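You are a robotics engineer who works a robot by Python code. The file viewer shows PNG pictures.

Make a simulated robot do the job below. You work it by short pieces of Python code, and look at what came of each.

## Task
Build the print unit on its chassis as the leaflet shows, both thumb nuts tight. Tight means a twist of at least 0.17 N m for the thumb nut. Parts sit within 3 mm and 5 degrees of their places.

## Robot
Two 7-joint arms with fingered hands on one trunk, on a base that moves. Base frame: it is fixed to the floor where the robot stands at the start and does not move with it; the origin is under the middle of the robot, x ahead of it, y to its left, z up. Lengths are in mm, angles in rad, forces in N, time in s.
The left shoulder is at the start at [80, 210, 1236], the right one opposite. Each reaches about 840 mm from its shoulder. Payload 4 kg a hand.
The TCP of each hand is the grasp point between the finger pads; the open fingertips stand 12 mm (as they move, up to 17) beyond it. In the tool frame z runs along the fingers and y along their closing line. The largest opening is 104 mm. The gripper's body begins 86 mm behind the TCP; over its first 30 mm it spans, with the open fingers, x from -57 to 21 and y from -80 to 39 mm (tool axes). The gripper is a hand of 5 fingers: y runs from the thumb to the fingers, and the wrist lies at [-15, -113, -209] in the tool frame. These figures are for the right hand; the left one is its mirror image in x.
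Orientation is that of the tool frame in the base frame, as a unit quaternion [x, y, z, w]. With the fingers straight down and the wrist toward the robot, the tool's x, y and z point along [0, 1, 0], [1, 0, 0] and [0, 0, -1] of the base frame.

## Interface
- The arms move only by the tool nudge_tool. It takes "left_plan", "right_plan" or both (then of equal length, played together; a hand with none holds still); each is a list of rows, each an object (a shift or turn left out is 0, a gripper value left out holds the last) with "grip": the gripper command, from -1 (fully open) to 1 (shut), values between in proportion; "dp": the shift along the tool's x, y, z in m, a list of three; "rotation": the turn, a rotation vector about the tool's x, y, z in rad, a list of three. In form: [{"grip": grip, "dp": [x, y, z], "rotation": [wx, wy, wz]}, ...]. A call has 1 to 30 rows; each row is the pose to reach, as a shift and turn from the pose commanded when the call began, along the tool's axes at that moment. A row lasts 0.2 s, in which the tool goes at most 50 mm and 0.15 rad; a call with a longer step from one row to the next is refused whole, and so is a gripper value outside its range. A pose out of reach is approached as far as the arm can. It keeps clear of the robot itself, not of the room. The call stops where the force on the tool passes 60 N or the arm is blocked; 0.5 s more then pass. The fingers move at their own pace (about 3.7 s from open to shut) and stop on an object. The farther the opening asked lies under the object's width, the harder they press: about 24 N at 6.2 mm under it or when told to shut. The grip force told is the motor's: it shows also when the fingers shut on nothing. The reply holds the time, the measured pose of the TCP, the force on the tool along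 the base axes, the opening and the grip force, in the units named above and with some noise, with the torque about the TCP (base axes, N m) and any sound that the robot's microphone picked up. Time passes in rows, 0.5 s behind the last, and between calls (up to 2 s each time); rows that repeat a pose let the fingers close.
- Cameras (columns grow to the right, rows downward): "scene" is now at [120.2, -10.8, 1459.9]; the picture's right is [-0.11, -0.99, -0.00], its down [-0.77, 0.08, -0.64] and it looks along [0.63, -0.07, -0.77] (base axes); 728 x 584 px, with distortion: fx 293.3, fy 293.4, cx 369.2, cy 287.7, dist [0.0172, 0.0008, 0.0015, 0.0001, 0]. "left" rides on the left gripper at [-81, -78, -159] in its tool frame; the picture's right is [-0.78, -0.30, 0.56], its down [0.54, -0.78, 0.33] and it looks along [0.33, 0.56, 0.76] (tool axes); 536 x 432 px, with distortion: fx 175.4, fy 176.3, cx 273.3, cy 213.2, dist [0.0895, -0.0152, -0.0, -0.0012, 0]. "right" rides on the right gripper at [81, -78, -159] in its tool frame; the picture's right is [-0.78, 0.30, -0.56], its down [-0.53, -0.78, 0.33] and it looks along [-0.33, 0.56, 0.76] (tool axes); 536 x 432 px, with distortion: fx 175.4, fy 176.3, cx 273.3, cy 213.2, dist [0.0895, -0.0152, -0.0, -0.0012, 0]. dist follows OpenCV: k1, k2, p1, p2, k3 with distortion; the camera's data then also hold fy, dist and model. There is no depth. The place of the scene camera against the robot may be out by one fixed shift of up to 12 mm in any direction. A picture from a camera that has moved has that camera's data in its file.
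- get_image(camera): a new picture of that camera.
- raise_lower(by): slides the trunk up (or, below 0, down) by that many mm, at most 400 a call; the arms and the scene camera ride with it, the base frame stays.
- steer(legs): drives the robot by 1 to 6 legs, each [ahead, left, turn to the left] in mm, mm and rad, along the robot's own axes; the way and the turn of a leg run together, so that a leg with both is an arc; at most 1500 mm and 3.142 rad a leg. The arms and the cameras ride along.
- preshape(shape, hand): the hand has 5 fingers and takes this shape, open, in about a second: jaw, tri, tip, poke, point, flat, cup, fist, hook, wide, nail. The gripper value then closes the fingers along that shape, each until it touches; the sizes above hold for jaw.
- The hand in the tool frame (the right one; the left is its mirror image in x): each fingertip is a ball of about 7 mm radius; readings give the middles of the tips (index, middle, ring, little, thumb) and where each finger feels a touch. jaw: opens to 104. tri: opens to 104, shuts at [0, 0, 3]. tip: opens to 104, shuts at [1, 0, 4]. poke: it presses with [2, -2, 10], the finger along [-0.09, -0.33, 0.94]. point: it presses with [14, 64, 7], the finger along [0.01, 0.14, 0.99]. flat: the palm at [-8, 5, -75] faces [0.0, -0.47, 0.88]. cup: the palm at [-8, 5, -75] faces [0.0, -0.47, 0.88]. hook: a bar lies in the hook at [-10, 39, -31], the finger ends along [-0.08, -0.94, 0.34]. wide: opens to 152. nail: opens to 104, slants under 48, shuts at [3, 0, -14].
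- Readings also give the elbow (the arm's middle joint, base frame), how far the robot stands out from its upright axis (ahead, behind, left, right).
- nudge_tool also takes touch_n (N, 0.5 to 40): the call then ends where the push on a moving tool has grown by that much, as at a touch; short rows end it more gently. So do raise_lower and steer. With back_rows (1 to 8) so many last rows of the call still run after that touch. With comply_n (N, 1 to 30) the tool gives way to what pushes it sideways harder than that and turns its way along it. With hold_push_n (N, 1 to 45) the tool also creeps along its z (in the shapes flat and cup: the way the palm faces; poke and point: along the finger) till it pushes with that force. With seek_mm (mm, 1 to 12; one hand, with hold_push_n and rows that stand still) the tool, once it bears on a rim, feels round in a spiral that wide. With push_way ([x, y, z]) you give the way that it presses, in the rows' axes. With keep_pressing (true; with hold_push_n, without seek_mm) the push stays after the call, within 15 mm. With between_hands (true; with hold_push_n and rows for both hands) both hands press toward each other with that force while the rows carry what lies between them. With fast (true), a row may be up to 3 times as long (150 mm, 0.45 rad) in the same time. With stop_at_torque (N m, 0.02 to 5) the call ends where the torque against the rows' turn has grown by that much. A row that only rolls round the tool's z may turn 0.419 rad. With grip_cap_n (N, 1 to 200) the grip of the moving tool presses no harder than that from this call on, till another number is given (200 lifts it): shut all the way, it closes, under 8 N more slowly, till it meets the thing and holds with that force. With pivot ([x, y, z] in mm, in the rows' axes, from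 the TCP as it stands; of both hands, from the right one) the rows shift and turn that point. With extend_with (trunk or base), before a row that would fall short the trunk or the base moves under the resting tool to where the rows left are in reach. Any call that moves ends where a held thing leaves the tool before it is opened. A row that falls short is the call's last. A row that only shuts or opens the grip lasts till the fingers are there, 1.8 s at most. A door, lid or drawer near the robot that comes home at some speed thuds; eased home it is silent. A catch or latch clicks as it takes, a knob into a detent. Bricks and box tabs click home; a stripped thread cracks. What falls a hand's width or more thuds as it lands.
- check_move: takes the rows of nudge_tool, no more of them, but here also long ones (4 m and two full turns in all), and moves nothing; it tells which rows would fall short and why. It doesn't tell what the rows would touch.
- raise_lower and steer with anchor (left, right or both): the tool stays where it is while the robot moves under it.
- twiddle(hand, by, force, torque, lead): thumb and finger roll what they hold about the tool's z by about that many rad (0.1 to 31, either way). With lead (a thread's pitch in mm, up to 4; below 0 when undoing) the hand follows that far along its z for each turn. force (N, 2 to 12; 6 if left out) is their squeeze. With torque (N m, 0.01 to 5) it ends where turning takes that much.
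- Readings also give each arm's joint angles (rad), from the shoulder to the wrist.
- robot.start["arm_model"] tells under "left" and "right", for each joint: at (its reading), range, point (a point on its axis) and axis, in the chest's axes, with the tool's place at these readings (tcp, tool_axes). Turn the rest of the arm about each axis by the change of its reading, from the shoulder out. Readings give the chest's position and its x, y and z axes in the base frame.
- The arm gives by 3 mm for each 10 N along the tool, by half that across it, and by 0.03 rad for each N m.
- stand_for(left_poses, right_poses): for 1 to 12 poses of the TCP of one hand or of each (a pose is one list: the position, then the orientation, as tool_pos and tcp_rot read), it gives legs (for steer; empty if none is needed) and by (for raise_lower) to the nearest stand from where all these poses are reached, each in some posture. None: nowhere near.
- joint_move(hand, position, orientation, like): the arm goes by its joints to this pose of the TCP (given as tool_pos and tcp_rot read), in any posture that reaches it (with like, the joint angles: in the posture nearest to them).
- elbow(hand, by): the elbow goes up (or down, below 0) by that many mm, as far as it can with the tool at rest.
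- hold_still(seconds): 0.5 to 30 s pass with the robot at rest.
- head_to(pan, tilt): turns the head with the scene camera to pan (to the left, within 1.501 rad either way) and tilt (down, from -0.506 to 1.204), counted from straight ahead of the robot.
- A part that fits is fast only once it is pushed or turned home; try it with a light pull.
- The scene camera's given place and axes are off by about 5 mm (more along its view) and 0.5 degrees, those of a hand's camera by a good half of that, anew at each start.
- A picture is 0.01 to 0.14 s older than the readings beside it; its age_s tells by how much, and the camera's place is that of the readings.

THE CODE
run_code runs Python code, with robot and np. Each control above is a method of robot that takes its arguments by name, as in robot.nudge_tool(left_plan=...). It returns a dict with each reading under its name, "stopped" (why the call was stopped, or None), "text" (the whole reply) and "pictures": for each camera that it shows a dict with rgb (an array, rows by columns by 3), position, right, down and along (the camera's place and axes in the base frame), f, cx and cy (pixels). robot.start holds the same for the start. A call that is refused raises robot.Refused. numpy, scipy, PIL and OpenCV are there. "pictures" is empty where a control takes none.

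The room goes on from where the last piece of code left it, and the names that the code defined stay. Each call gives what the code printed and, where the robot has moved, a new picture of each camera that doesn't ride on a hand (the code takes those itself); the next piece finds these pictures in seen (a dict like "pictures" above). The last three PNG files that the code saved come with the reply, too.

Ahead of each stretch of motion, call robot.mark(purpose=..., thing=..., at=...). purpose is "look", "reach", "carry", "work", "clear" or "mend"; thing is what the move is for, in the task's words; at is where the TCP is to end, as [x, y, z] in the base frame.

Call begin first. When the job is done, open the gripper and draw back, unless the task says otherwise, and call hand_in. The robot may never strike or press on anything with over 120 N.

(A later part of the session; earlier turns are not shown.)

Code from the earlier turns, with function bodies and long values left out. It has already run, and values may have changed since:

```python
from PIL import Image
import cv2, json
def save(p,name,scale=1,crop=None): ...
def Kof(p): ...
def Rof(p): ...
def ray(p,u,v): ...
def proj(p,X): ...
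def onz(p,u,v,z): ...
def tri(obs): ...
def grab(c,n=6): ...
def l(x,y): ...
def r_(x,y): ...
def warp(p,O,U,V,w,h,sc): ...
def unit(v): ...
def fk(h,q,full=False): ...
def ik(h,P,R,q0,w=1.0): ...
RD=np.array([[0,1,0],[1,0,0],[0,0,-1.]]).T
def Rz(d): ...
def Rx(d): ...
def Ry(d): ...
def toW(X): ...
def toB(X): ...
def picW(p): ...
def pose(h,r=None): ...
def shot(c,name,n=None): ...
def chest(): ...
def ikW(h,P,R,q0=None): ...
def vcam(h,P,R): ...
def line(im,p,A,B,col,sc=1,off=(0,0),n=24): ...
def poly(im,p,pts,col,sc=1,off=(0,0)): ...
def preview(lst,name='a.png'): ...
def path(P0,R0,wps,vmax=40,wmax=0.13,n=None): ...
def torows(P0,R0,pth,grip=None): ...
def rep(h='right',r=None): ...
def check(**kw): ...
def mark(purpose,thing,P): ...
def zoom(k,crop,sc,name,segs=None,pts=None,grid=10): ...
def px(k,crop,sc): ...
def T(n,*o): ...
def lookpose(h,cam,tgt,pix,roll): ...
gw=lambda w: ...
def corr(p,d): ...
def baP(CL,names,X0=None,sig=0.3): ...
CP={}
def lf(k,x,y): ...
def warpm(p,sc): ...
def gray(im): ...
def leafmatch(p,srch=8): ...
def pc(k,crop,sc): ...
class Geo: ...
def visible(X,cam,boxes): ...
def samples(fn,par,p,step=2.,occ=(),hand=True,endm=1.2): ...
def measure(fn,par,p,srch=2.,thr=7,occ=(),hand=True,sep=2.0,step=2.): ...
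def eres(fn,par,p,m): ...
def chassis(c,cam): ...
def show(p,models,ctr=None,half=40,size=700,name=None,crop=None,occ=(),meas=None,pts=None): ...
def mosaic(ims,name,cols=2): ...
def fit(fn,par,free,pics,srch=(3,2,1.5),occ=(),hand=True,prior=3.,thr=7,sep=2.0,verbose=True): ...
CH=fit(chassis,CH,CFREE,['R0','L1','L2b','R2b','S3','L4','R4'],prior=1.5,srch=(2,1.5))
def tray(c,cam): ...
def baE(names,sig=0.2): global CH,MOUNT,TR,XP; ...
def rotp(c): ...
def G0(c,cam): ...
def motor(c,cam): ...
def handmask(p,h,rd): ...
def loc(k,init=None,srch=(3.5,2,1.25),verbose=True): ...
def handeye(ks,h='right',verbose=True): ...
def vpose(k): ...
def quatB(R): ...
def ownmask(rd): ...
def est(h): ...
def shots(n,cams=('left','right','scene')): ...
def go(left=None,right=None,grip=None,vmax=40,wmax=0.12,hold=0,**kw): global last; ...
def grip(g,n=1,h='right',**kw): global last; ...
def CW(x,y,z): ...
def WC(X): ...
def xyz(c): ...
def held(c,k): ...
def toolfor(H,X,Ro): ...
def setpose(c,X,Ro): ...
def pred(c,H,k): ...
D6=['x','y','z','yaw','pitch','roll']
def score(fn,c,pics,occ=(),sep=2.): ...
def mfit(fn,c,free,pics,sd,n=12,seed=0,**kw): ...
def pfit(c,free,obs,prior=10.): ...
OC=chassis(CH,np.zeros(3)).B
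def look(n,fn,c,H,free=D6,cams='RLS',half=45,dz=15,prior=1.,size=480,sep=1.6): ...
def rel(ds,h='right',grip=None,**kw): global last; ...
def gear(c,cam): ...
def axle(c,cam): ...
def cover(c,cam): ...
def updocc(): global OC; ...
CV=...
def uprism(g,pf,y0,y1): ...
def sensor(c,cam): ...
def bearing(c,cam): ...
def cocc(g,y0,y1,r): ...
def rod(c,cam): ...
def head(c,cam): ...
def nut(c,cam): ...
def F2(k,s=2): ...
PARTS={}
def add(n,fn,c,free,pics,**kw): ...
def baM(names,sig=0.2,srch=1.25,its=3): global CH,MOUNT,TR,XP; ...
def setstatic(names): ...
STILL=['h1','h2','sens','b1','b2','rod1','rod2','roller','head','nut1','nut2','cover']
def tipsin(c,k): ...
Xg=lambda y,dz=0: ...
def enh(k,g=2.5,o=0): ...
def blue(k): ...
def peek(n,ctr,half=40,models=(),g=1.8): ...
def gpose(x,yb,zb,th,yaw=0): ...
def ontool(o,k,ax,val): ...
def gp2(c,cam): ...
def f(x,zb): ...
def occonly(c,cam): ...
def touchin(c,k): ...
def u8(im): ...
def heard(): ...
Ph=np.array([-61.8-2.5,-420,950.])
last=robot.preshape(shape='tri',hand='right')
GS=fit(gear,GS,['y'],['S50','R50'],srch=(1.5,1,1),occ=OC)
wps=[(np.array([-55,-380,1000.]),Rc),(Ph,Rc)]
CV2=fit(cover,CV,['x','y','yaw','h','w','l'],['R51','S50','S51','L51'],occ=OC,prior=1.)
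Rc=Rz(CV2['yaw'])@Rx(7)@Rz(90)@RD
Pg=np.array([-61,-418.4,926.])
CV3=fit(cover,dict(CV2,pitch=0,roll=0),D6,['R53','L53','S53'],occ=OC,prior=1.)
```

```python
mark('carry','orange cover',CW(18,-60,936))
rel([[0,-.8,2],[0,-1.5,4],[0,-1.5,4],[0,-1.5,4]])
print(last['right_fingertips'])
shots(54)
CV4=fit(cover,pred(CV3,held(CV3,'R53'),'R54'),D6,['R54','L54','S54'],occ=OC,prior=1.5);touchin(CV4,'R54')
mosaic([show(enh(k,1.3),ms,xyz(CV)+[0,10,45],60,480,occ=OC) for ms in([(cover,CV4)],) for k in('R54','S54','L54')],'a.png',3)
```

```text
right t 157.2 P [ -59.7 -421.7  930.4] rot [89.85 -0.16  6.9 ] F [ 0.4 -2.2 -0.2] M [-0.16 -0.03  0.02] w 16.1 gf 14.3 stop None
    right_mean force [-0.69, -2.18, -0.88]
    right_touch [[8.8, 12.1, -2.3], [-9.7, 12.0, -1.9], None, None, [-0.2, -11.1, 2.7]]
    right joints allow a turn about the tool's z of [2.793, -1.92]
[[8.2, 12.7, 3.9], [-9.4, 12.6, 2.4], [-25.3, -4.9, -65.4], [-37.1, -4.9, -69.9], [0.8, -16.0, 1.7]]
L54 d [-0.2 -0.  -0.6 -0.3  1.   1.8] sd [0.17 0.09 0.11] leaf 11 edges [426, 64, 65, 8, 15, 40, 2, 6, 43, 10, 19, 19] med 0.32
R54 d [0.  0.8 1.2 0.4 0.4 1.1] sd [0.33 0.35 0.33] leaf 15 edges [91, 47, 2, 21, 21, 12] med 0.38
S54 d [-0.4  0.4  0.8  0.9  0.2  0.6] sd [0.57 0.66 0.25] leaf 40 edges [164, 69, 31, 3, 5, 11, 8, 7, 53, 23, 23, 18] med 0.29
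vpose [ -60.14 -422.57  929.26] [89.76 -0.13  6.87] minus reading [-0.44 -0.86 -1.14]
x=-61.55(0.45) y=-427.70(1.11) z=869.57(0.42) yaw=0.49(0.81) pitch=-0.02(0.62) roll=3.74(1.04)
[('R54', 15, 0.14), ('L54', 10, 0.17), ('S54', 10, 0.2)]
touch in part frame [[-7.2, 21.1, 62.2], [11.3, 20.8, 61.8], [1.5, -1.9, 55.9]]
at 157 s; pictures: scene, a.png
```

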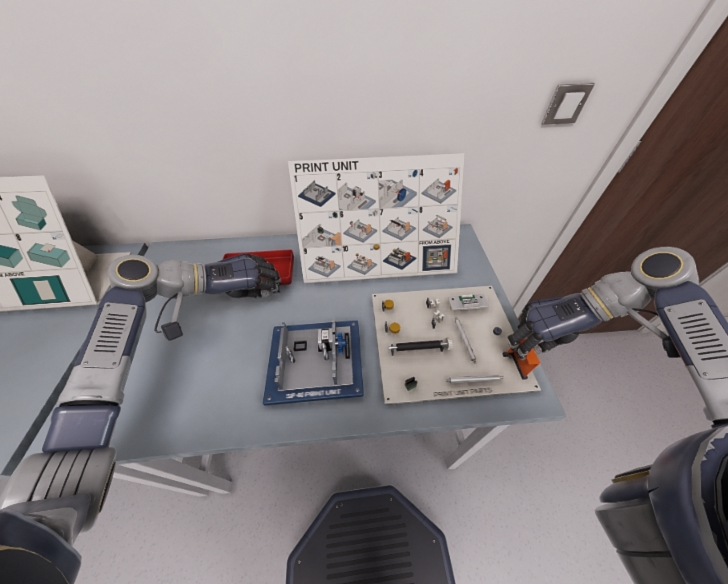

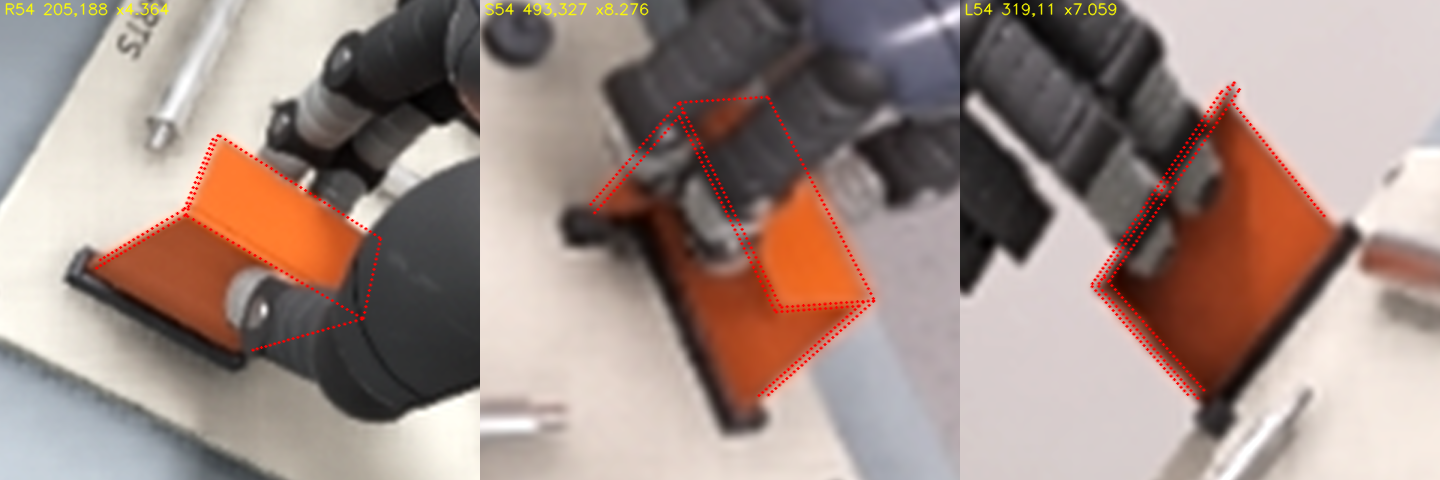

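```python
Rc=Rz(CV2['yaw'])@Rx(5.5)@Rz(90)@RD
Pg=np.array([-61,-418.7,930.])
mark('mend','orange cover',Pg)
rel([[0,1.5,-2],[0,3,-4]])
grip(gw(31),2)
go(right=[(Pg,Rc)],vmax=4,hold=1)
shots(55)
CV3=fit(cover,dict(CV2,pitch=0,roll=0),['x','y','yaw','roll'],['R55','L55','S55'],occ=OC,prior=1.);tipsin(CV3,'R55')
P_,R_=vpose('R55');tp=np.array(last['right_fingertips'])[[0,1,4]]@R_.T+P_
mosaic([show(enh(k,1.3),ms,xyz(CV)+[0,10,58],35,480,occ=OC,pts=tp) for ms in([(cover,CV3)],) for k in('R55','S55','L55')],'a.png',3)
```

```text
right t 157.9 P [ -60.7 -419.1  927.2] rot [89.62 -0.1   6.65] F [-0.4 -3.   0.1] M [-0.23 -0.01 -0.02] w 16.1 gf 13.9 stop None
    right_touch [[8.9, 11.9, -2.2], [-9.7, 11.7, -1.7], None, None, [0.6, -11.7, 2.8]]
    right joints allow a turn about the tool's z of [2.793, -1.92]
right t 160.0 P [ -60.5 -418.9  926.8] rot [89.61  0.01  6.63] F [-0.  -0.2  0.5] M [ 0.01 -0.01  0.02] w 29.8 gf 0.1 stop None
    right_mean force [-0.28, -0.75, 0.01]
    right joints allow a turn about the tool's z of [2.793, -1.92]
[8.9, 22.3, 3.9] [0.3, -23.2, 3.3]
right t 161.0 P [ -61.  -416.3  931.7] rot [90.07  0.31  5.54] F [ 0.3 -0.4 -0.1] M [-0.02  0.   -0.03] w 29.8 gf 0.1 stop None
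    right joints allow a turn about the tool's z of [2.793, -1.92]
L55 d [-1.1  0.4 -0.8 -1.   2.9  1.6] sd [0.17 0.09 0.11] leaf 12 edges [417, 63, 65, 8, 15, 41, 4, 5, 43, 10, 21, 19] med 0.34
R55 d [-0.8  1.7 -0.4  2.3  3.4  1.9] sd [0.33 0.39 0.32] leaf 16 edges [90, 47, 1, 22, 22, 16] med 0.36
S55 d [-0.5  0.2  0.8  0.7  0.4  0.5] sd [0.58 0.64 0.25] leaf 40 edges [160, 67, 31, 3, 5, 11, 8, 7, 53, 24, 23, 18] med 0.28
vpose [ -60.67 -416.2   930.65] [90.13  0.18  5.63] minus reading [ 0.3   0.11 -1.05]
x=-61.25(0.17) y=-429.02(0.47) yaw=-0.69(0.43) roll=-0.44(0.51)
[('R55', 25, 0.04), ('L55', 9, 0.07), ('S55', 12, 0.28)]
tips in part frame [[-8.8, 34.8, 64.7], [0.4, -10.4, 60.5]]
at 161 s; pictures: scene, a.png
```

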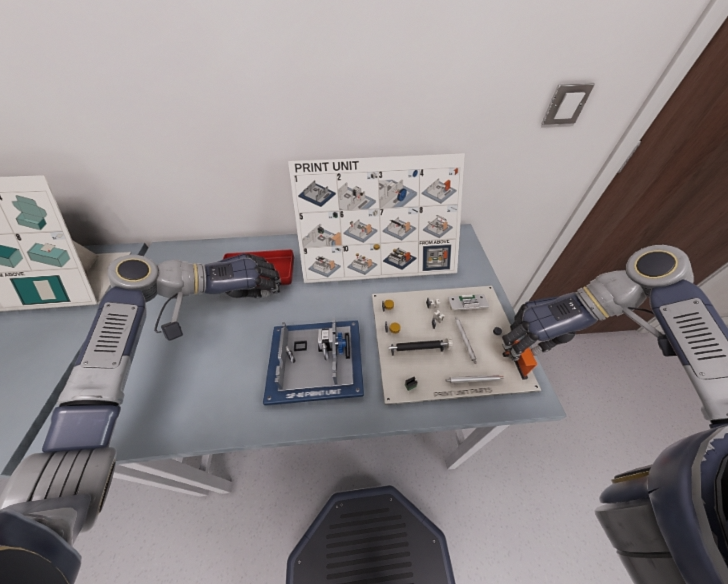

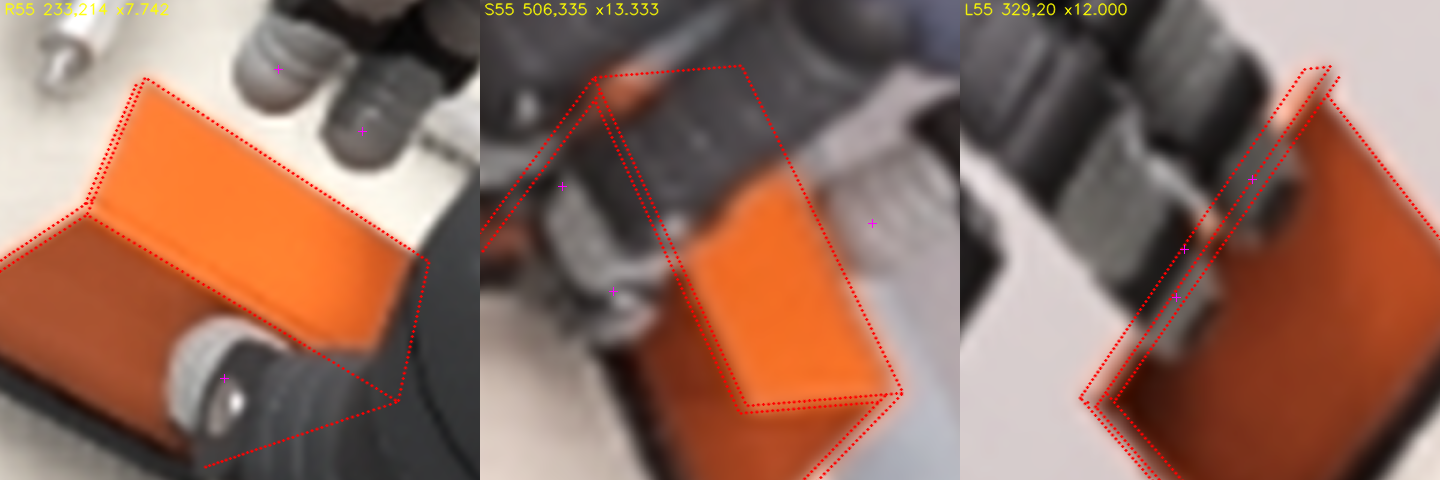

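```python
rel([[0,-1.8,-1.2]],grip=1,grip_cap_n=9)
grip(1,3)
print(last['right_fingertips'])
shots(56)
CV4=fit(cover,CV3,D6,['R56','L56','S56'],occ=OC,prior=1.);touchin(CV4,'R56')
mosaic([show(enh(k,1.3),ms,xyz(CV)+[0,10,58],35,480,occ=OC) for ms in([(cover,CV4)],) for k in('R56','S56','L56')],'a.png',3)
```

```text
right t 161.6 P [ -61.5 -417.3  930.4] rot [90.07  0.31  5.54] F [-0.  -0.5  1.3] M [-0.01  0.02  0.01] w 17.9 gf 3.8 stop None
    right_touch [[8.5, 9.3, 4.4], [-9.6, 10.2, 3.5], None, None, [-0.6, -12.3, 3.9]]
    right joints allow a turn about the tool's z of [2.793, -1.92]
right t 162.7 P [ -61.5 -417.2  930.3] rot [90.07  0.31  5.54] F [ 0.4  0.3 -0.4] M [-0.01 -0.   -0.07] w 18.1 gf 8.9 stop None
    right_mean force [-0.05, -0.14, 0.12]
    right_touch [[9.5, 10.6, 3.9], [-8.9, 9.9, 3.1], None, None, [0.2, -12.5, 3.1]]
    right joints allow a turn about the tool's z of [2.793, -1.92]
[9.8, 14.2, 3.4] [-0.1, -17.9, 3.3]
[[9.8, 14.2, 3.4], [-9.4, 15.8, 3.9], [-24.4, -6.4, -63.1], [-36.0, -7.7, -68.6], [-0.1, -17.9, 3.3]]
L56 d [-1.1  0.3 -0.8 -1.   2.9  1.7] sd [0.17 0.09 0.11] leaf 12 edges [423, 64, 65, 8, 15, 38, 2, 6, 42, 10, 19, 19] med 0.33
R56 d [-0.6  1.4  0.4 -0.5  0.9 -0. ] sd [0.31 0.35 0.31] leaf 16 edges [91, 46, 1, 21, 21, 15] med 0.34
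S56 d [-0.5  0.2  0.8  0.7  0.3  0.5] sd [0.58 0.64 0.24] leaf 40 edges [160, 68, 31, 3, 5, 11, 8, 6, 53, 25, 23, 18] med 0.29
vpose [ -60.75 -418.18  929.52] [90.06  0.28  5.53] minus reading [ 0.75 -1.03 -0.78]
x=-61.14(0.38) y=-429.13(0.59) z=864.45(0.34) yaw=-0.36(0.61) pitch=-0.26(0.52) roll=-0.59(0.57)
[('R56', 18, 0.04), ('L56', 9, 0.12), ('S56', 12, 0.14)]
touch in part frame [[-9.0, 21.2, 62.5], [9.4, 20.5, 63.1], [0.5, -1.8, 60.8]]
at 163 s; pictures: scene, a.png
```

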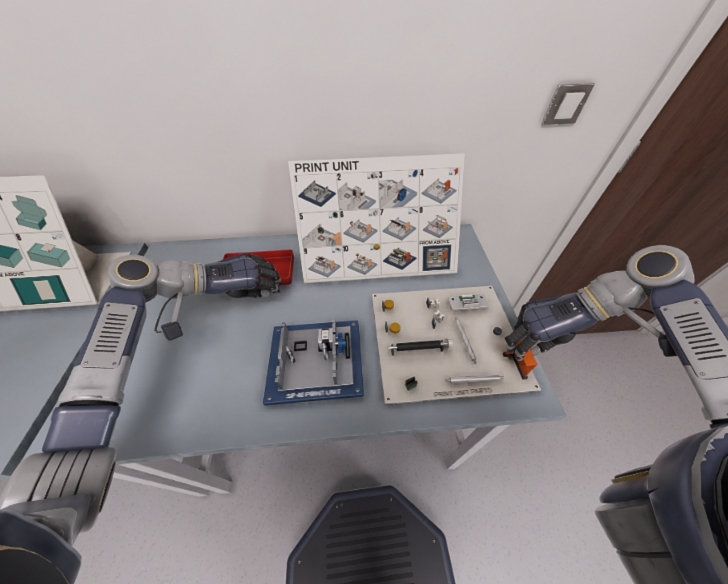

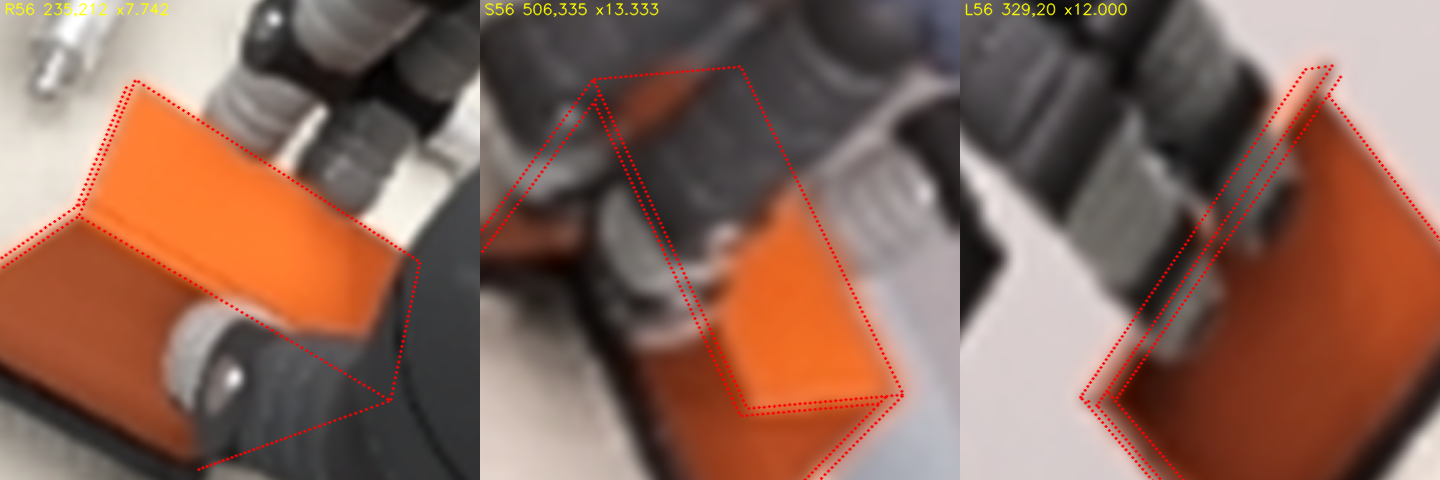

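```python
CV4=dict(CV4,z0=0);HD=held(CV4,'R56');Ro=Rz(CH['yaw'])
Xc=lambda z,dy=0,dx=0:CW(17.65+dx,-67.72+dy,z)
P0,R0=est('right')
mark('carry','orange cover',toolfor(HD,Xc(873.2),Ro)[0])
rel([[0,0,3],[0,0,8],[0,0,15],[0,0,22]])
t=last['right_touch'];assert last['stopped'] is None and t[0] and t[4] and abs(t[0][2]-3.5)<2.5 and abs(t[4][2]-3.2)<2.5,t
wps=[(P0+[3,20,62],R0),toolfor(HD,Xc(926,-55),Ro),toolfor(HD,Xc(905,-10),Ro),toolfor(HD,Xc(887,-4),Ro)]
go(right=wps,vmax=20,hold=1)
CV5=look(57,cover,CV4,HD,half=48,dz=25,prior=2.);touchin(CV5,'R57')
```

```text
right t 164.0 P [ -61.7 -417.3  953.3] rot [90.07  0.31  5.54] F [-0.7 -1.   0.4] M [-0.03 -0.02  0.01] w 17.4 gf 9.3 stop None
    right_touch [[8.6, 10.6, 3.7], [-9.6, 9.8, 2.8], None, None, [-0.8, -13.3, 3.0]]
    right joints allow a turn about the tool's z of [2.618, -1.92]
right t 169.4 P [ 17.6 -59.1 954.6] rot [89.59  0.42  6.33] F [-0.4  0.2  0.6] M [-0.02  0.02  0.01] w 17.4 gf 9.1 stop None
    right_touch [[8.9, 9.6, 4.0], [-9.0, 10.1, 3.3], None, None, [-0.3, -13.7, 3.2]]
    right joints allow a turn about the tool's z of [3.316, -2.443]
L57 d [ 0.7 -0.3 -0.5 -0.4  1.8  0.4] sd [0.17 0.09 0.11] leaf 12 edges [412, 58, 67, 8, 1, 40, 4, 2, 13, 7, 17, 1] med 0.31
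R57 d [-0.8 -0.3  1.7 -2.1  1.2 -0.4] sd [0.29 0.22 0.15] leaf 0 edges [242, 25, 14, 109, 39, 29, 28] med 0.3
S57 d [-0.3  0.4  0.9  0.9 -0.   0.3] sd [0.61 0.67 0.25] leaf 31 edges [144, 42, 25, 3, 11, 3, 52, 9, 1, 6] med 0.29
vpose [ 16.65 -57.69 951.92] [89.55  0.38  6.2 ] minus reading [-0.95  1.39 -2.68]
pred {'x': 16.0, 'y': -67.87, 'z': 886.73, 'yaw': -0.86, 'pitch': -0.1, 'roll': 0.08}
x=16.04(0.28) y=-66.70(0.37) z=886.70(0.15) yaw=-0.34(0.36) pitch=0.16(0.35) roll=1.49(0.34)
[('R57', 30, 0.14), ('L57', 60, 0.13), ('S57', 33, 0.1)]
in chassis frame [ 16.91 -70.3  886.7 ]
touch in part frame [[-8.5, 20.6, 61.8], [9.4, 21.0, 62.5], [0.6, -2.7, 60.7]]
at 169 s; pictures: scene, a.png
```

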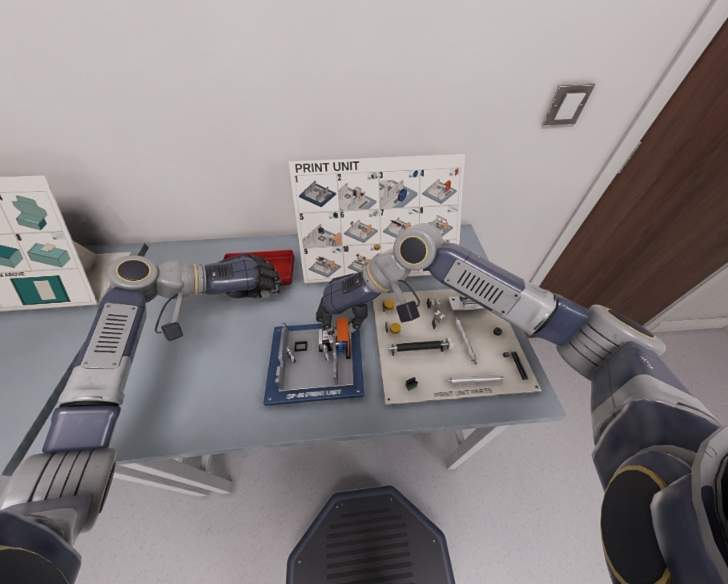

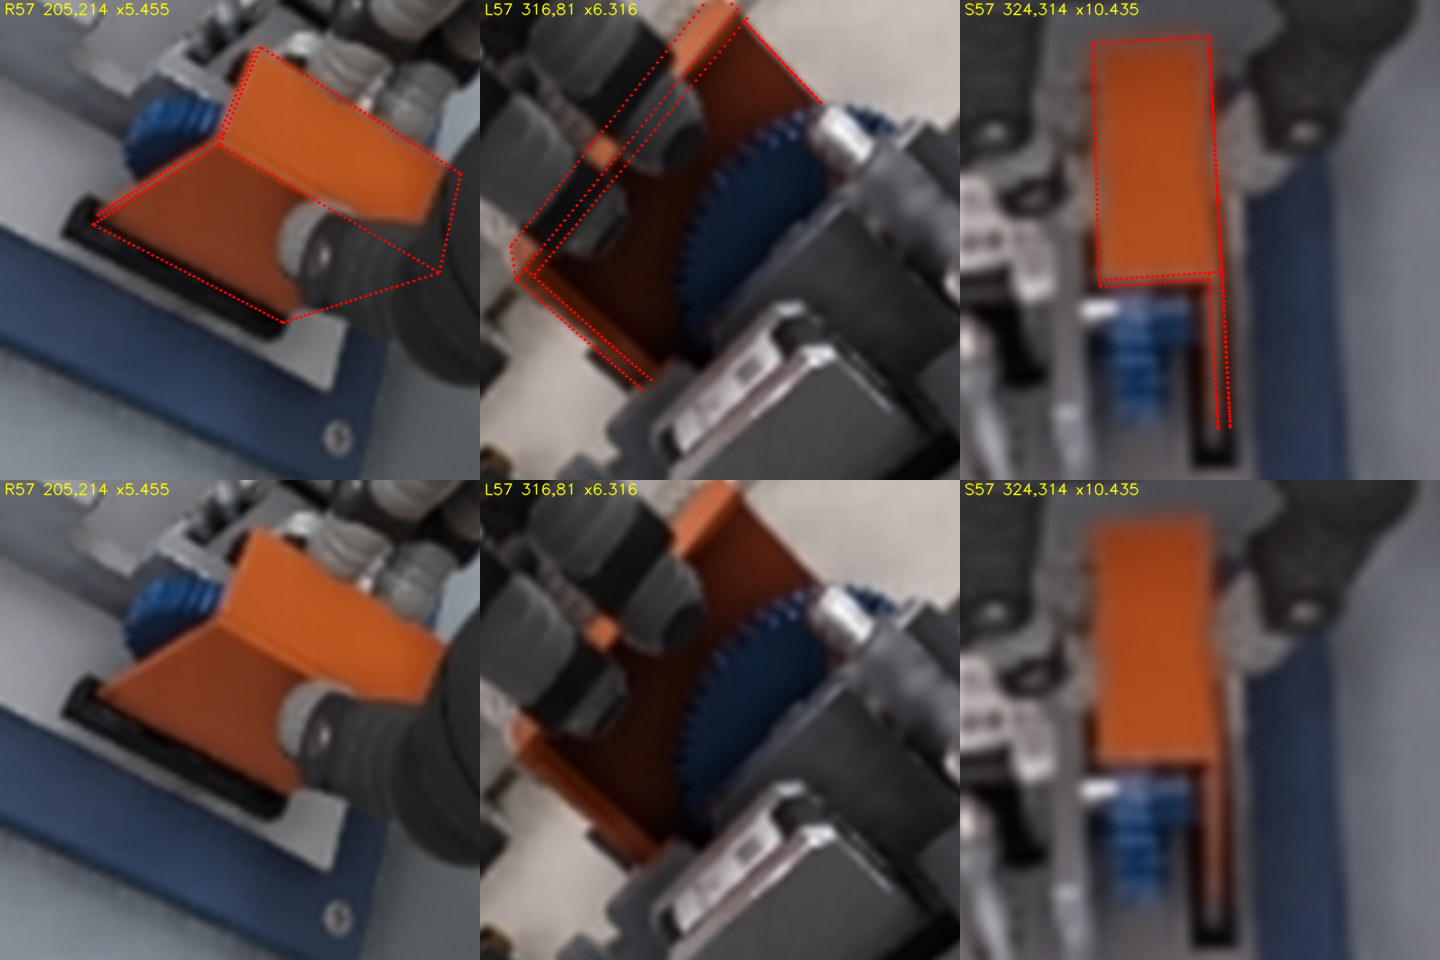

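```python
def chroma(k,w=(1,-1,0),g=3,off=0,nm='c'):
    p=dict(CP[k]);im=p['rgb'].astype(float)@np.array(w,float)*g+off
    p['rgb']=np.repeat(np.clip(im,0,255).astype(np.uint8)[:,:,None],3,2).copy();p['name']=k+nm
    for x in list(p):
        if x not in('rgb','name','position','right','down','along','f','fy','cx','cy','dist','model','cam','rd','mask','hm','d'): print('extra',x) if x not in chroma.seen else None;chroma.seen.add(x)
    return p
chroma.seen=set()
mosaic([show(enh(k,2.5),ms,Xc(884),36,700,occ=OC) for ms in([(cover,CV5),(chassis,CH)],[]) for k in('R57','S57')],'a.png',2)
```

```text
at 169 s; pictures: a.png
```

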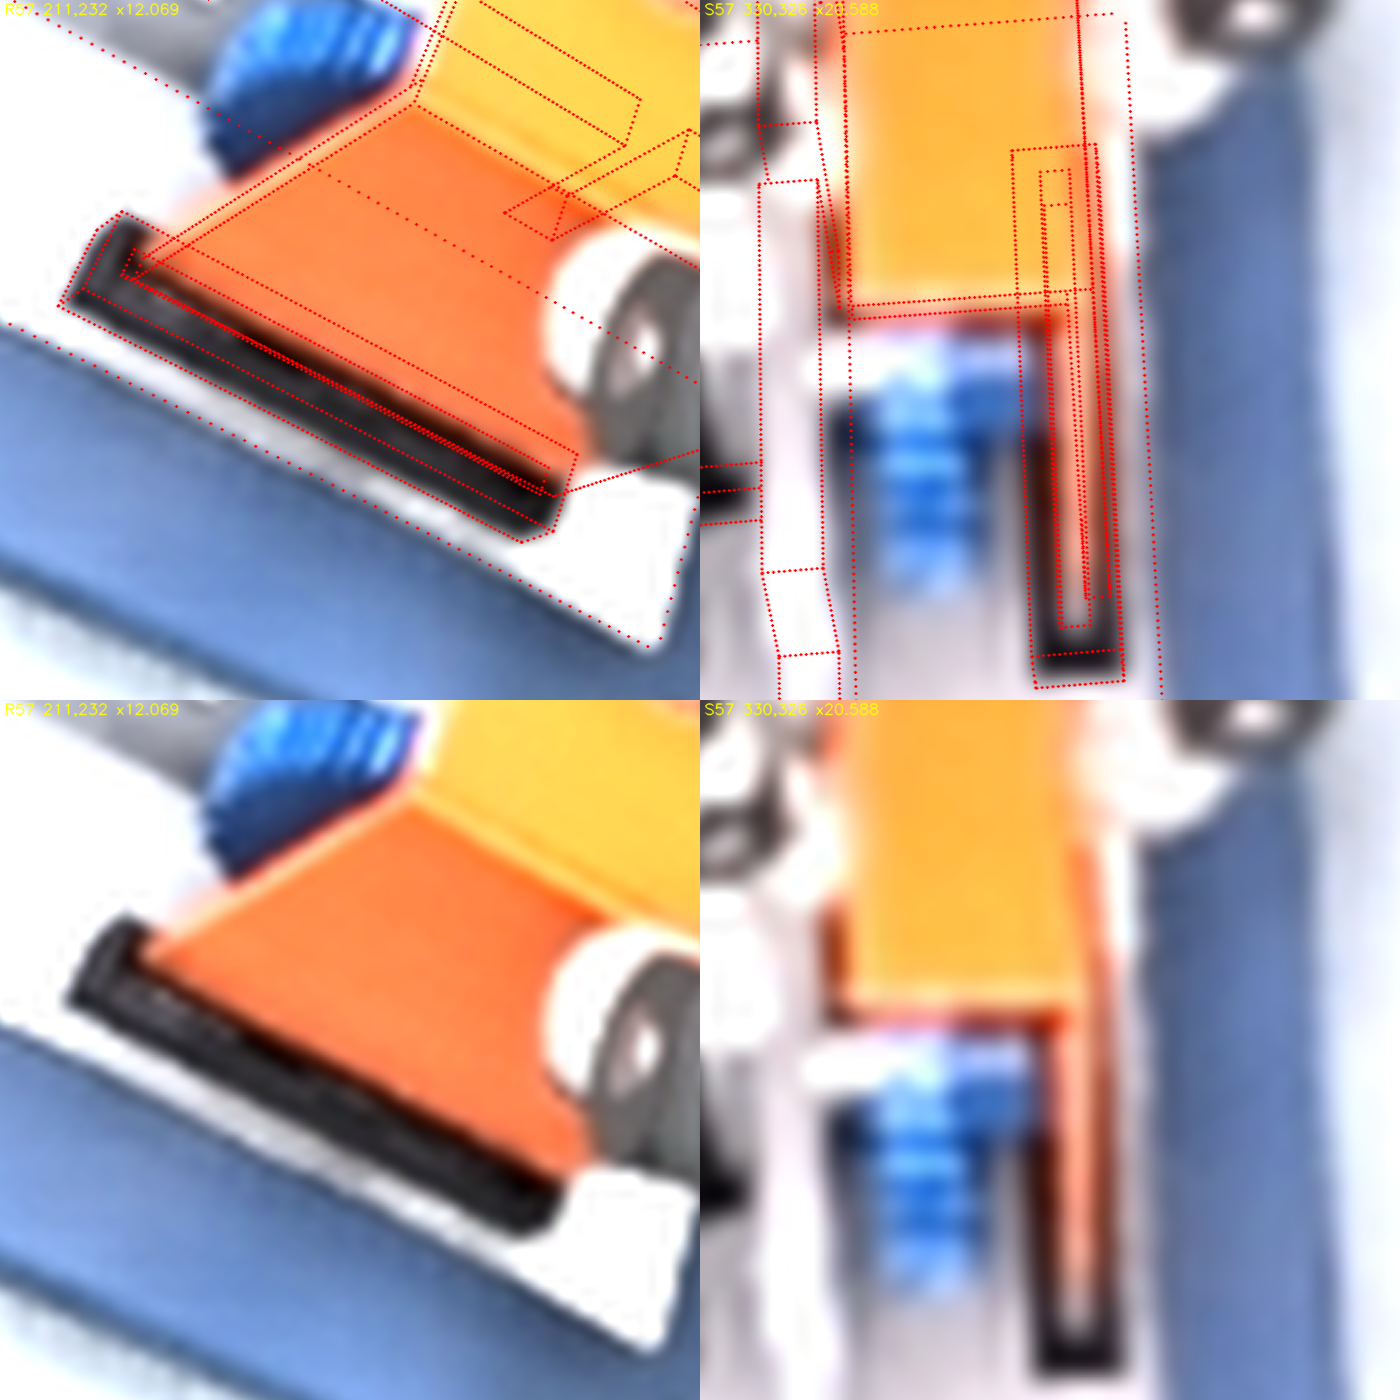

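```python
c=dict(CV5,y=CV5['y']+2,roll=CV5['roll']+1.8)
CV6=fit(cover,c,D6,['R57','L57','S57'],srch=(1.25,1,1),sep=1.0,occ=OC,prior=2.);print(WC(xyz(CV6)))
CV7=fit(cover,CV6,D6+['h','w','l'],['R57','L57','S57'],srch=(1.,1,1),sep=1.0,occ=OC,prior=1.5);print(WC(xyz(CV7)))
mosaic([show(enh(k,1.7),ms,Xc(910),50,480,occ=OC) for ms in([(cover,CV6)],[(cover,CV7)]) for k in('R57','S57','L57')],'a.png',3)
# lateral profile in the scene picture across plate and socket
p=CP['S57']
def prof(p,A,B,n=41):
    X=np.linspace(A,B,n);q=proj(p,X).astype(np.float32);return cv2.remap(p['rgb'].astype(np.float32),q[None,:,0].copy(),q[None,:,1].copy(),cv2.INTER_CUBIC)[0]
ys=np.linspace(-76,-60,33)
for z in(892,897,905,915,925):
    a=prof(p,CW(-10,-76,z),CW(-10,-60,z),33);o=np.clip(a[:,0]-a[:,2]-10,0,None);print(z,(o*ys).sum()/o.sum())
ys=np.linspace(-78,-58,41);a=prof(p,CW(-12.85,-78,878),CW(-12.85,-58,878)).mean(1);o=np.clip(a[[0,-1]].min()-a-5,0,None);print('socket',(o*ys).sum()/o.sum())
```

```text
x=16.04(0.23) y=-64.55(0.12) z=886.35(0.13) yaw=-0.40(0.25) pitch=0.14(0.28) roll=3.33(0.15)
[('R57', 59, 0.11), ('L57', 60, 0.12), ('S57', 51, 0.12)]
[ 16.88  -68.155 886.353]
x=15.98(0.24) y=-64.69(0.25) z=886.75(0.63) yaw=-0.49(0.29) pitch=0.17(0.30) roll=3.14(0.22) h=62.09(0.62) w=22.89(0.21) l=53.65(0.20)
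[('R57', 59, 0.14), ('L57', 62, 0.11), ('S57', 51, 0.11)]
[ 16.822 -68.29  886.753]
892 -69.02908018744684
897 -69.26568882214707
905 -69.65855130781995
915 -70.12864460109704
925 -71.02072866943945
socket -67.83327472634483
at 169 s; pictures: a.png
```

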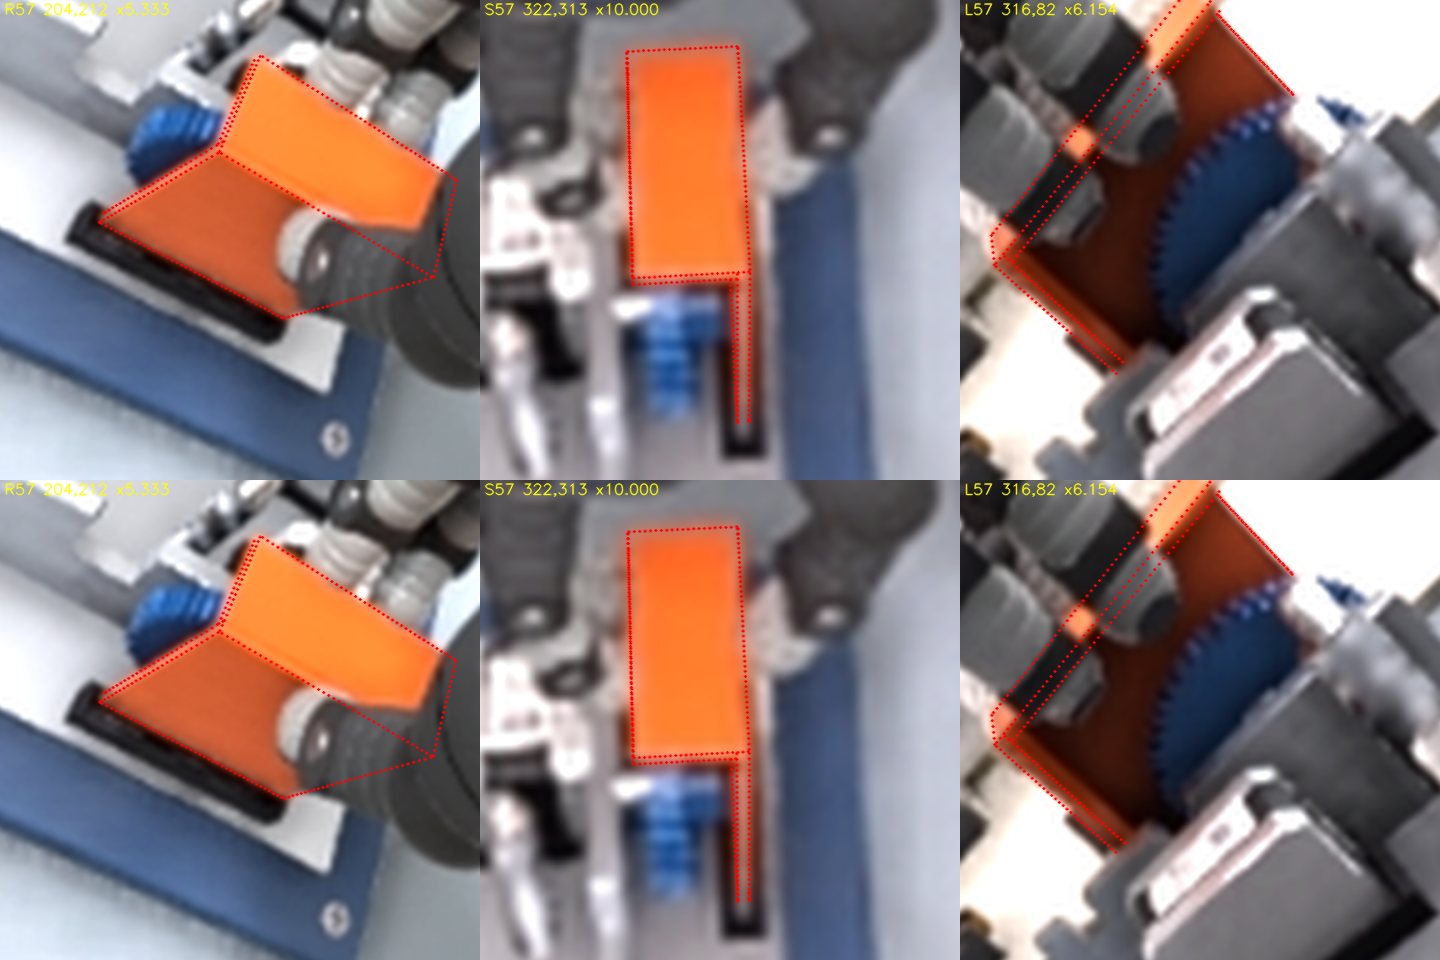

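```python
HD=held(CV7,'R57')
go(right=[toolfor(HD,Xc(882.7,-.2),Ro)],vmax=2,wmax=.03,hold=1)
CV8=look(58,cover,CV7,HD,half=48,dz=25,prior=2.,sep=1.)
```

```text
right t 171.0 P [ 16.7 -54.1 949.9] rot [89.63  0.03  2.79] F [ 0.2 -0.2  0.5] M [-0.02 -0.01 -0.01] w 17.4 gf 8.9 stop None
    right_touch [[8.4, 10.8, 4.7], [-9.2, 10.1, 3.2], None, None, [0.0, -12.3, 3.3]]
    right joints allow a turn about the tool's z of [3.316, -2.443]
L58 d [ 0.7 -0.3 -0.5 -0.4  1.8  0.4] sd [0.17 0.09 0.11] leaf 12 edges [409, 58, 66, 8, 41, 3, 1, 18, 7, 18, 2] med 0.31
R58 d [ 0.4  0.8  0.9 -1.4  0.7 -0.9] sd [0.27 0.21 0.14] leaf 0 edges [206, 26, 15, 134, 44, 31, 28] med 0.34
S58 d [-0.4  0.2  0.9  0.7  0.1  0.4] sd [0.62 0.64 0.25] leaf 32 edges [143, 40, 19, 1, 5, 10, 5, 7, 52, 4] med 0.29
vpose [ 17.05 -53.93 948.23] [89.74  0.07  2.73] minus reading [ 0.36  0.15 -1.67]
pred {'x': 16.77, 'y': -64.86, 'z': 883.6, 'yaw': -0.33, 'pitch': -0.18, 'roll': -0.33}
x=16.63(0.24) y=-65.02(0.13) z=883.64(0.14) yaw=0.04(0.27) pitch=-0.02(0.31) roll=-0.48(0.17)
[('R58', 60, 0.13), ('L58', 46, 0.13), ('S58', 39, 0.16)]
in chassis frame [ 17.48 -68.61 883.64]
at 171 s; pictures: scene, a.png
```

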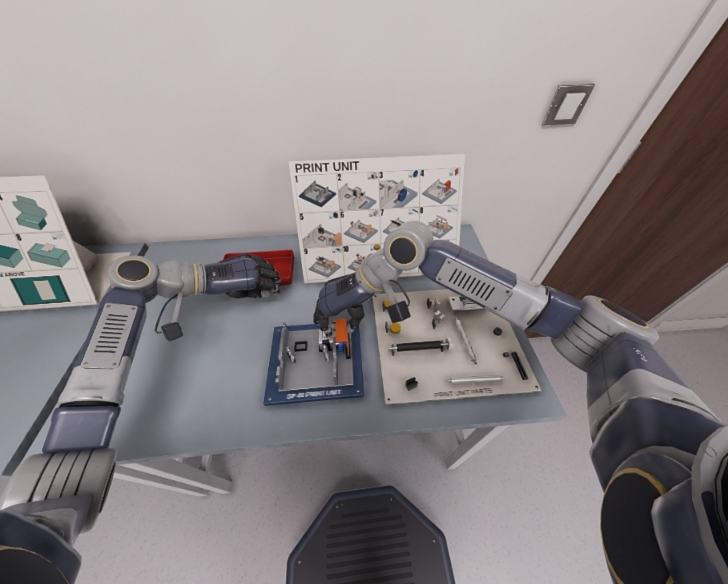

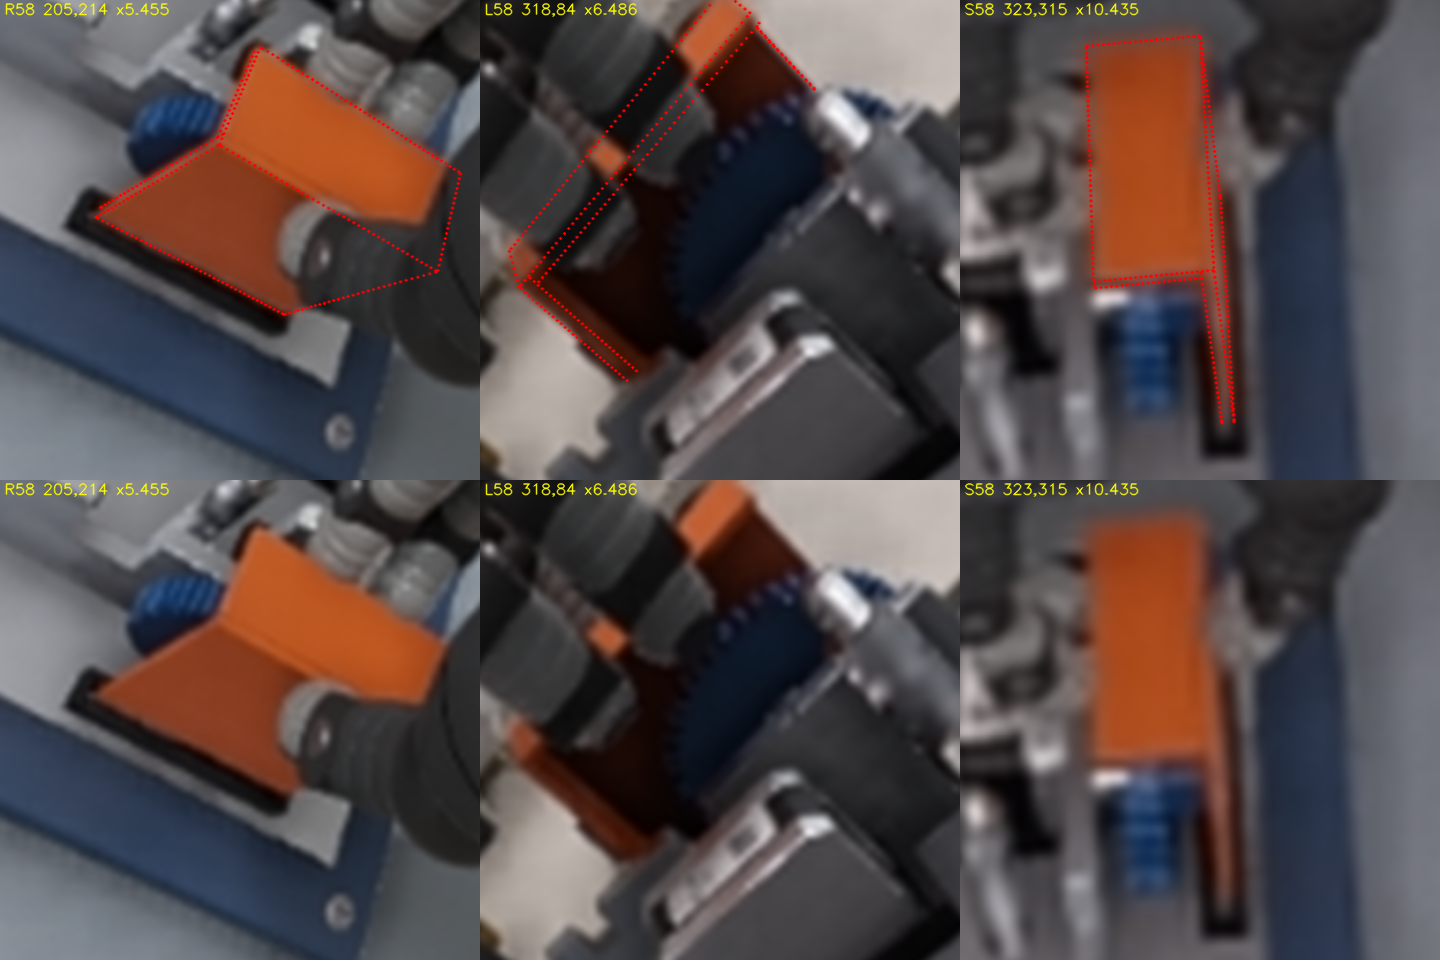

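```python
HD=held(CV8,'R58')
go(right=[toolfor(HD,Xc(882,-.05),Ro),toolfor(HD,Xc(874.,-.05),Ro)],vmax=.8,wmax=.01,touch_n=3);heard()
CV9=look(59,cover,dict(CV8,z0=8),HD,half=48,dz=25,prior=2.,sep=1.);touchin(CV9,'R59')
```

```text
right t 174.1 P [ 18.2 -53.5 937.8] rot [88.71 -0.01  3.37] F [ 0.  -0.4  1.5] M [-0.04  0.    0.  ] w 17.4 gf 8.8 stop None
    right_touch [[9.2, 9.2, 3.6], [-9.1, 10.3, 3.1], None, None, [-0.1, -12.4, 3.3]]
    right joints allow a turn about the tool's z of [3.316, -2.443]
sound: []
L59 d [ 0.7 -0.3 -0.5 -0.5  1.7  0.4] sd [0.17 0.1  0.11] leaf 12 edges [410, 52, 66, 8, 39, 3, 20, 2, 15, 1] med 0.31
R59 d [ 0.5 -1.2 -0.8 -2.2  1.6 -1.1] sd [0.29 0.21 0.14] leaf 0 edges [226, 26, 16, 136, 48, 31, 31] med 0.42
S59 d [-0.4  0.2  0.9  0.7  0.2  0.4] sd [0.63 0.64 0.26] leaf 32 edges [137, 38, 14, 4, 5, 11, 6, 7, 52] med 0.26
vpose [ 17.7  -53.27 939.03] [88.68  0.09  3.16] minus reading [-0.5   0.25  1.23]
pred {'x': 16.99, 'y': -63.87, 'z': 874.35, 'yaw': -1.01, 'pitch': 0.06, 'roll': -0.05}
x=17.05(0.31) y=-63.61(0.45) z=874.80(0.14) yaw=-1.21(0.38) pitch=-0.06(0.33) roll=0.41(0.41)
[('R59', 37, 0.1), ('L59', 58, 0.16), ('S59', 35, 0.23)]
in chassis frame [ 17.88 -67.2  874.8 ]
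touch in part frame [[-8.7, 20.2, 61.0], [9.6, 21.2, 61.5], [0.6, -1.4, 60.3]]
at 174 s; pictures: scene, a.png
```

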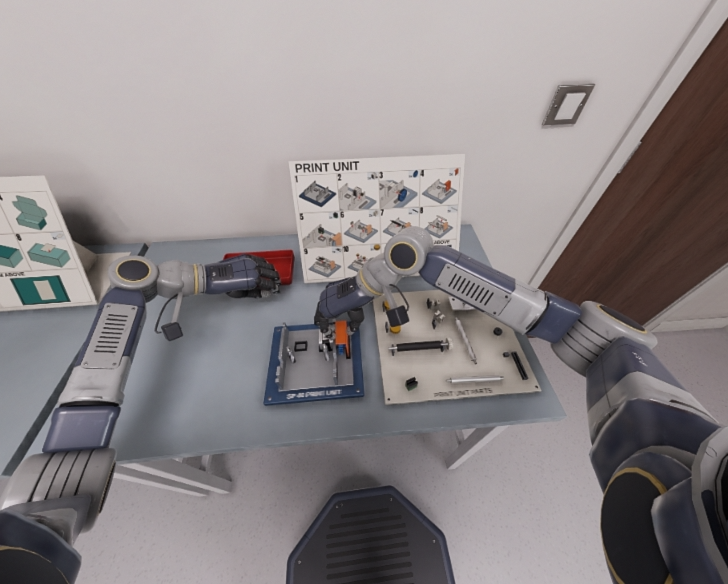

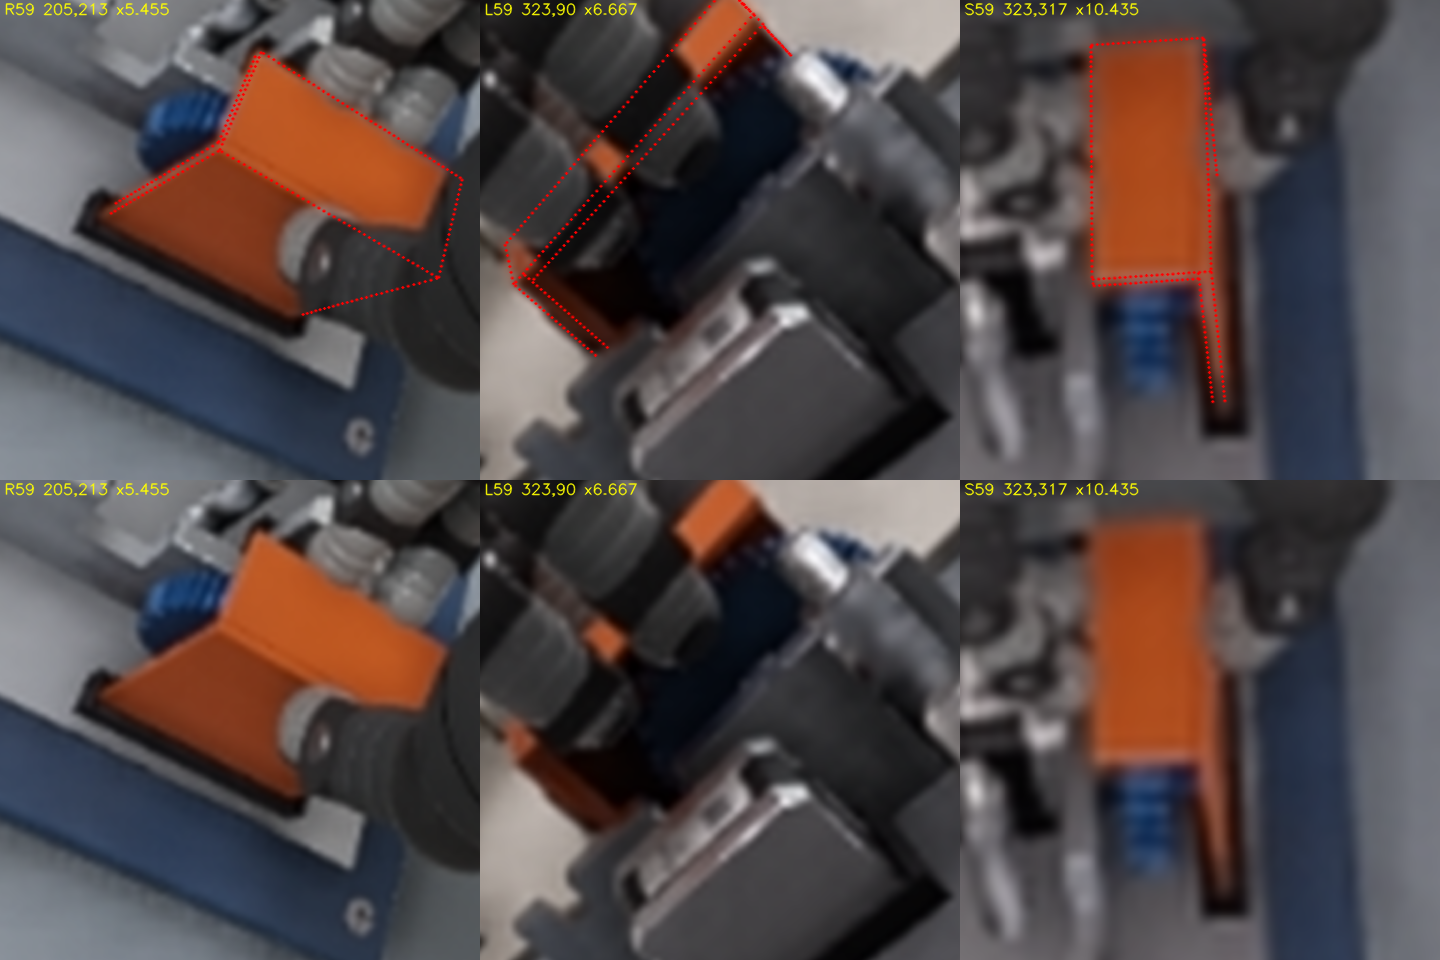

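```python
mark('work','orange cover',toolfor(HD,Xc(873.2),Ro)[0])
rel([[0,0,-.6*i] for i in range(1,9)],touch_n=8);heard()
CV10=look(60,cover,CV9,HD,half=48,dz=25,prior=2.,sep=1.);touchin(CV10,'R60')
```

```text
right t 175.9 P [ 16.8 -54.  937.3] rot [88.72 -0.12  3.39] F [0.1 1.1 6. ] M [-0.04 -0.04  0.01] w 17.6 gf 9.1 stop None
    right_touch [[9.4, 9.6, 3.6], [-9.5, 10.6, 2.4], None, None, [0.1, -12.5, 3.1]]
    right joints allow a turn about the tool's z of [2.094, -2.443]
    heard snap
sound: ['heard: snap']
L60 d [ 0.7 -0.2 -0.5 -0.4  1.7  0.2] sd [0.17 0.09 0.11] leaf 12 edges [417, 53, 65, 8, 41, 3, 1, 20, 4, 16, 3] med 0.32
R60 d [ 0.9  0.2 -0.  -0.3  0.7 -2.9] sd [0.25 0.18 0.12] leaf 0 edges [232, 26, 15, 136, 49, 31, 33] med 0.36
S60 d [-0.3  0.2  0.9  0.7 -0.   0.4] sd [0.61 0.64 0.26] leaf 32 edges [139, 36, 15, 4, 4, 11, 4, 6, 52] med 0.28
vpose [ 17.55 -53.77 936.36] [88.71  0.04  3.17] minus reading [ 0.76  0.27 -0.94]
pred {'x': 16.9, 'y': -64.36, 'z': 871.69, 'yaw': -0.99, 'pitch': 0.01, 'roll': -0.04}
x=16.50(0.35) y=-64.61(0.43) z=872.76(0.14) yaw=-1.37(0.41) pitch=0.26(0.37) roll=-0.25(0.37)
[('R60', 37, 0.14), ('L60', 58, 0.14), ('S60', 33, 0.22)]
in chassis frame [ 17.34 -68.21 872.76]
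touch in part frame [[-8.9, 20.4, 60.6], [10.0, 21.3, 61.9], [0.4, -1.7, 59.8]]
at 176 s; pictures: scene, a.png
```

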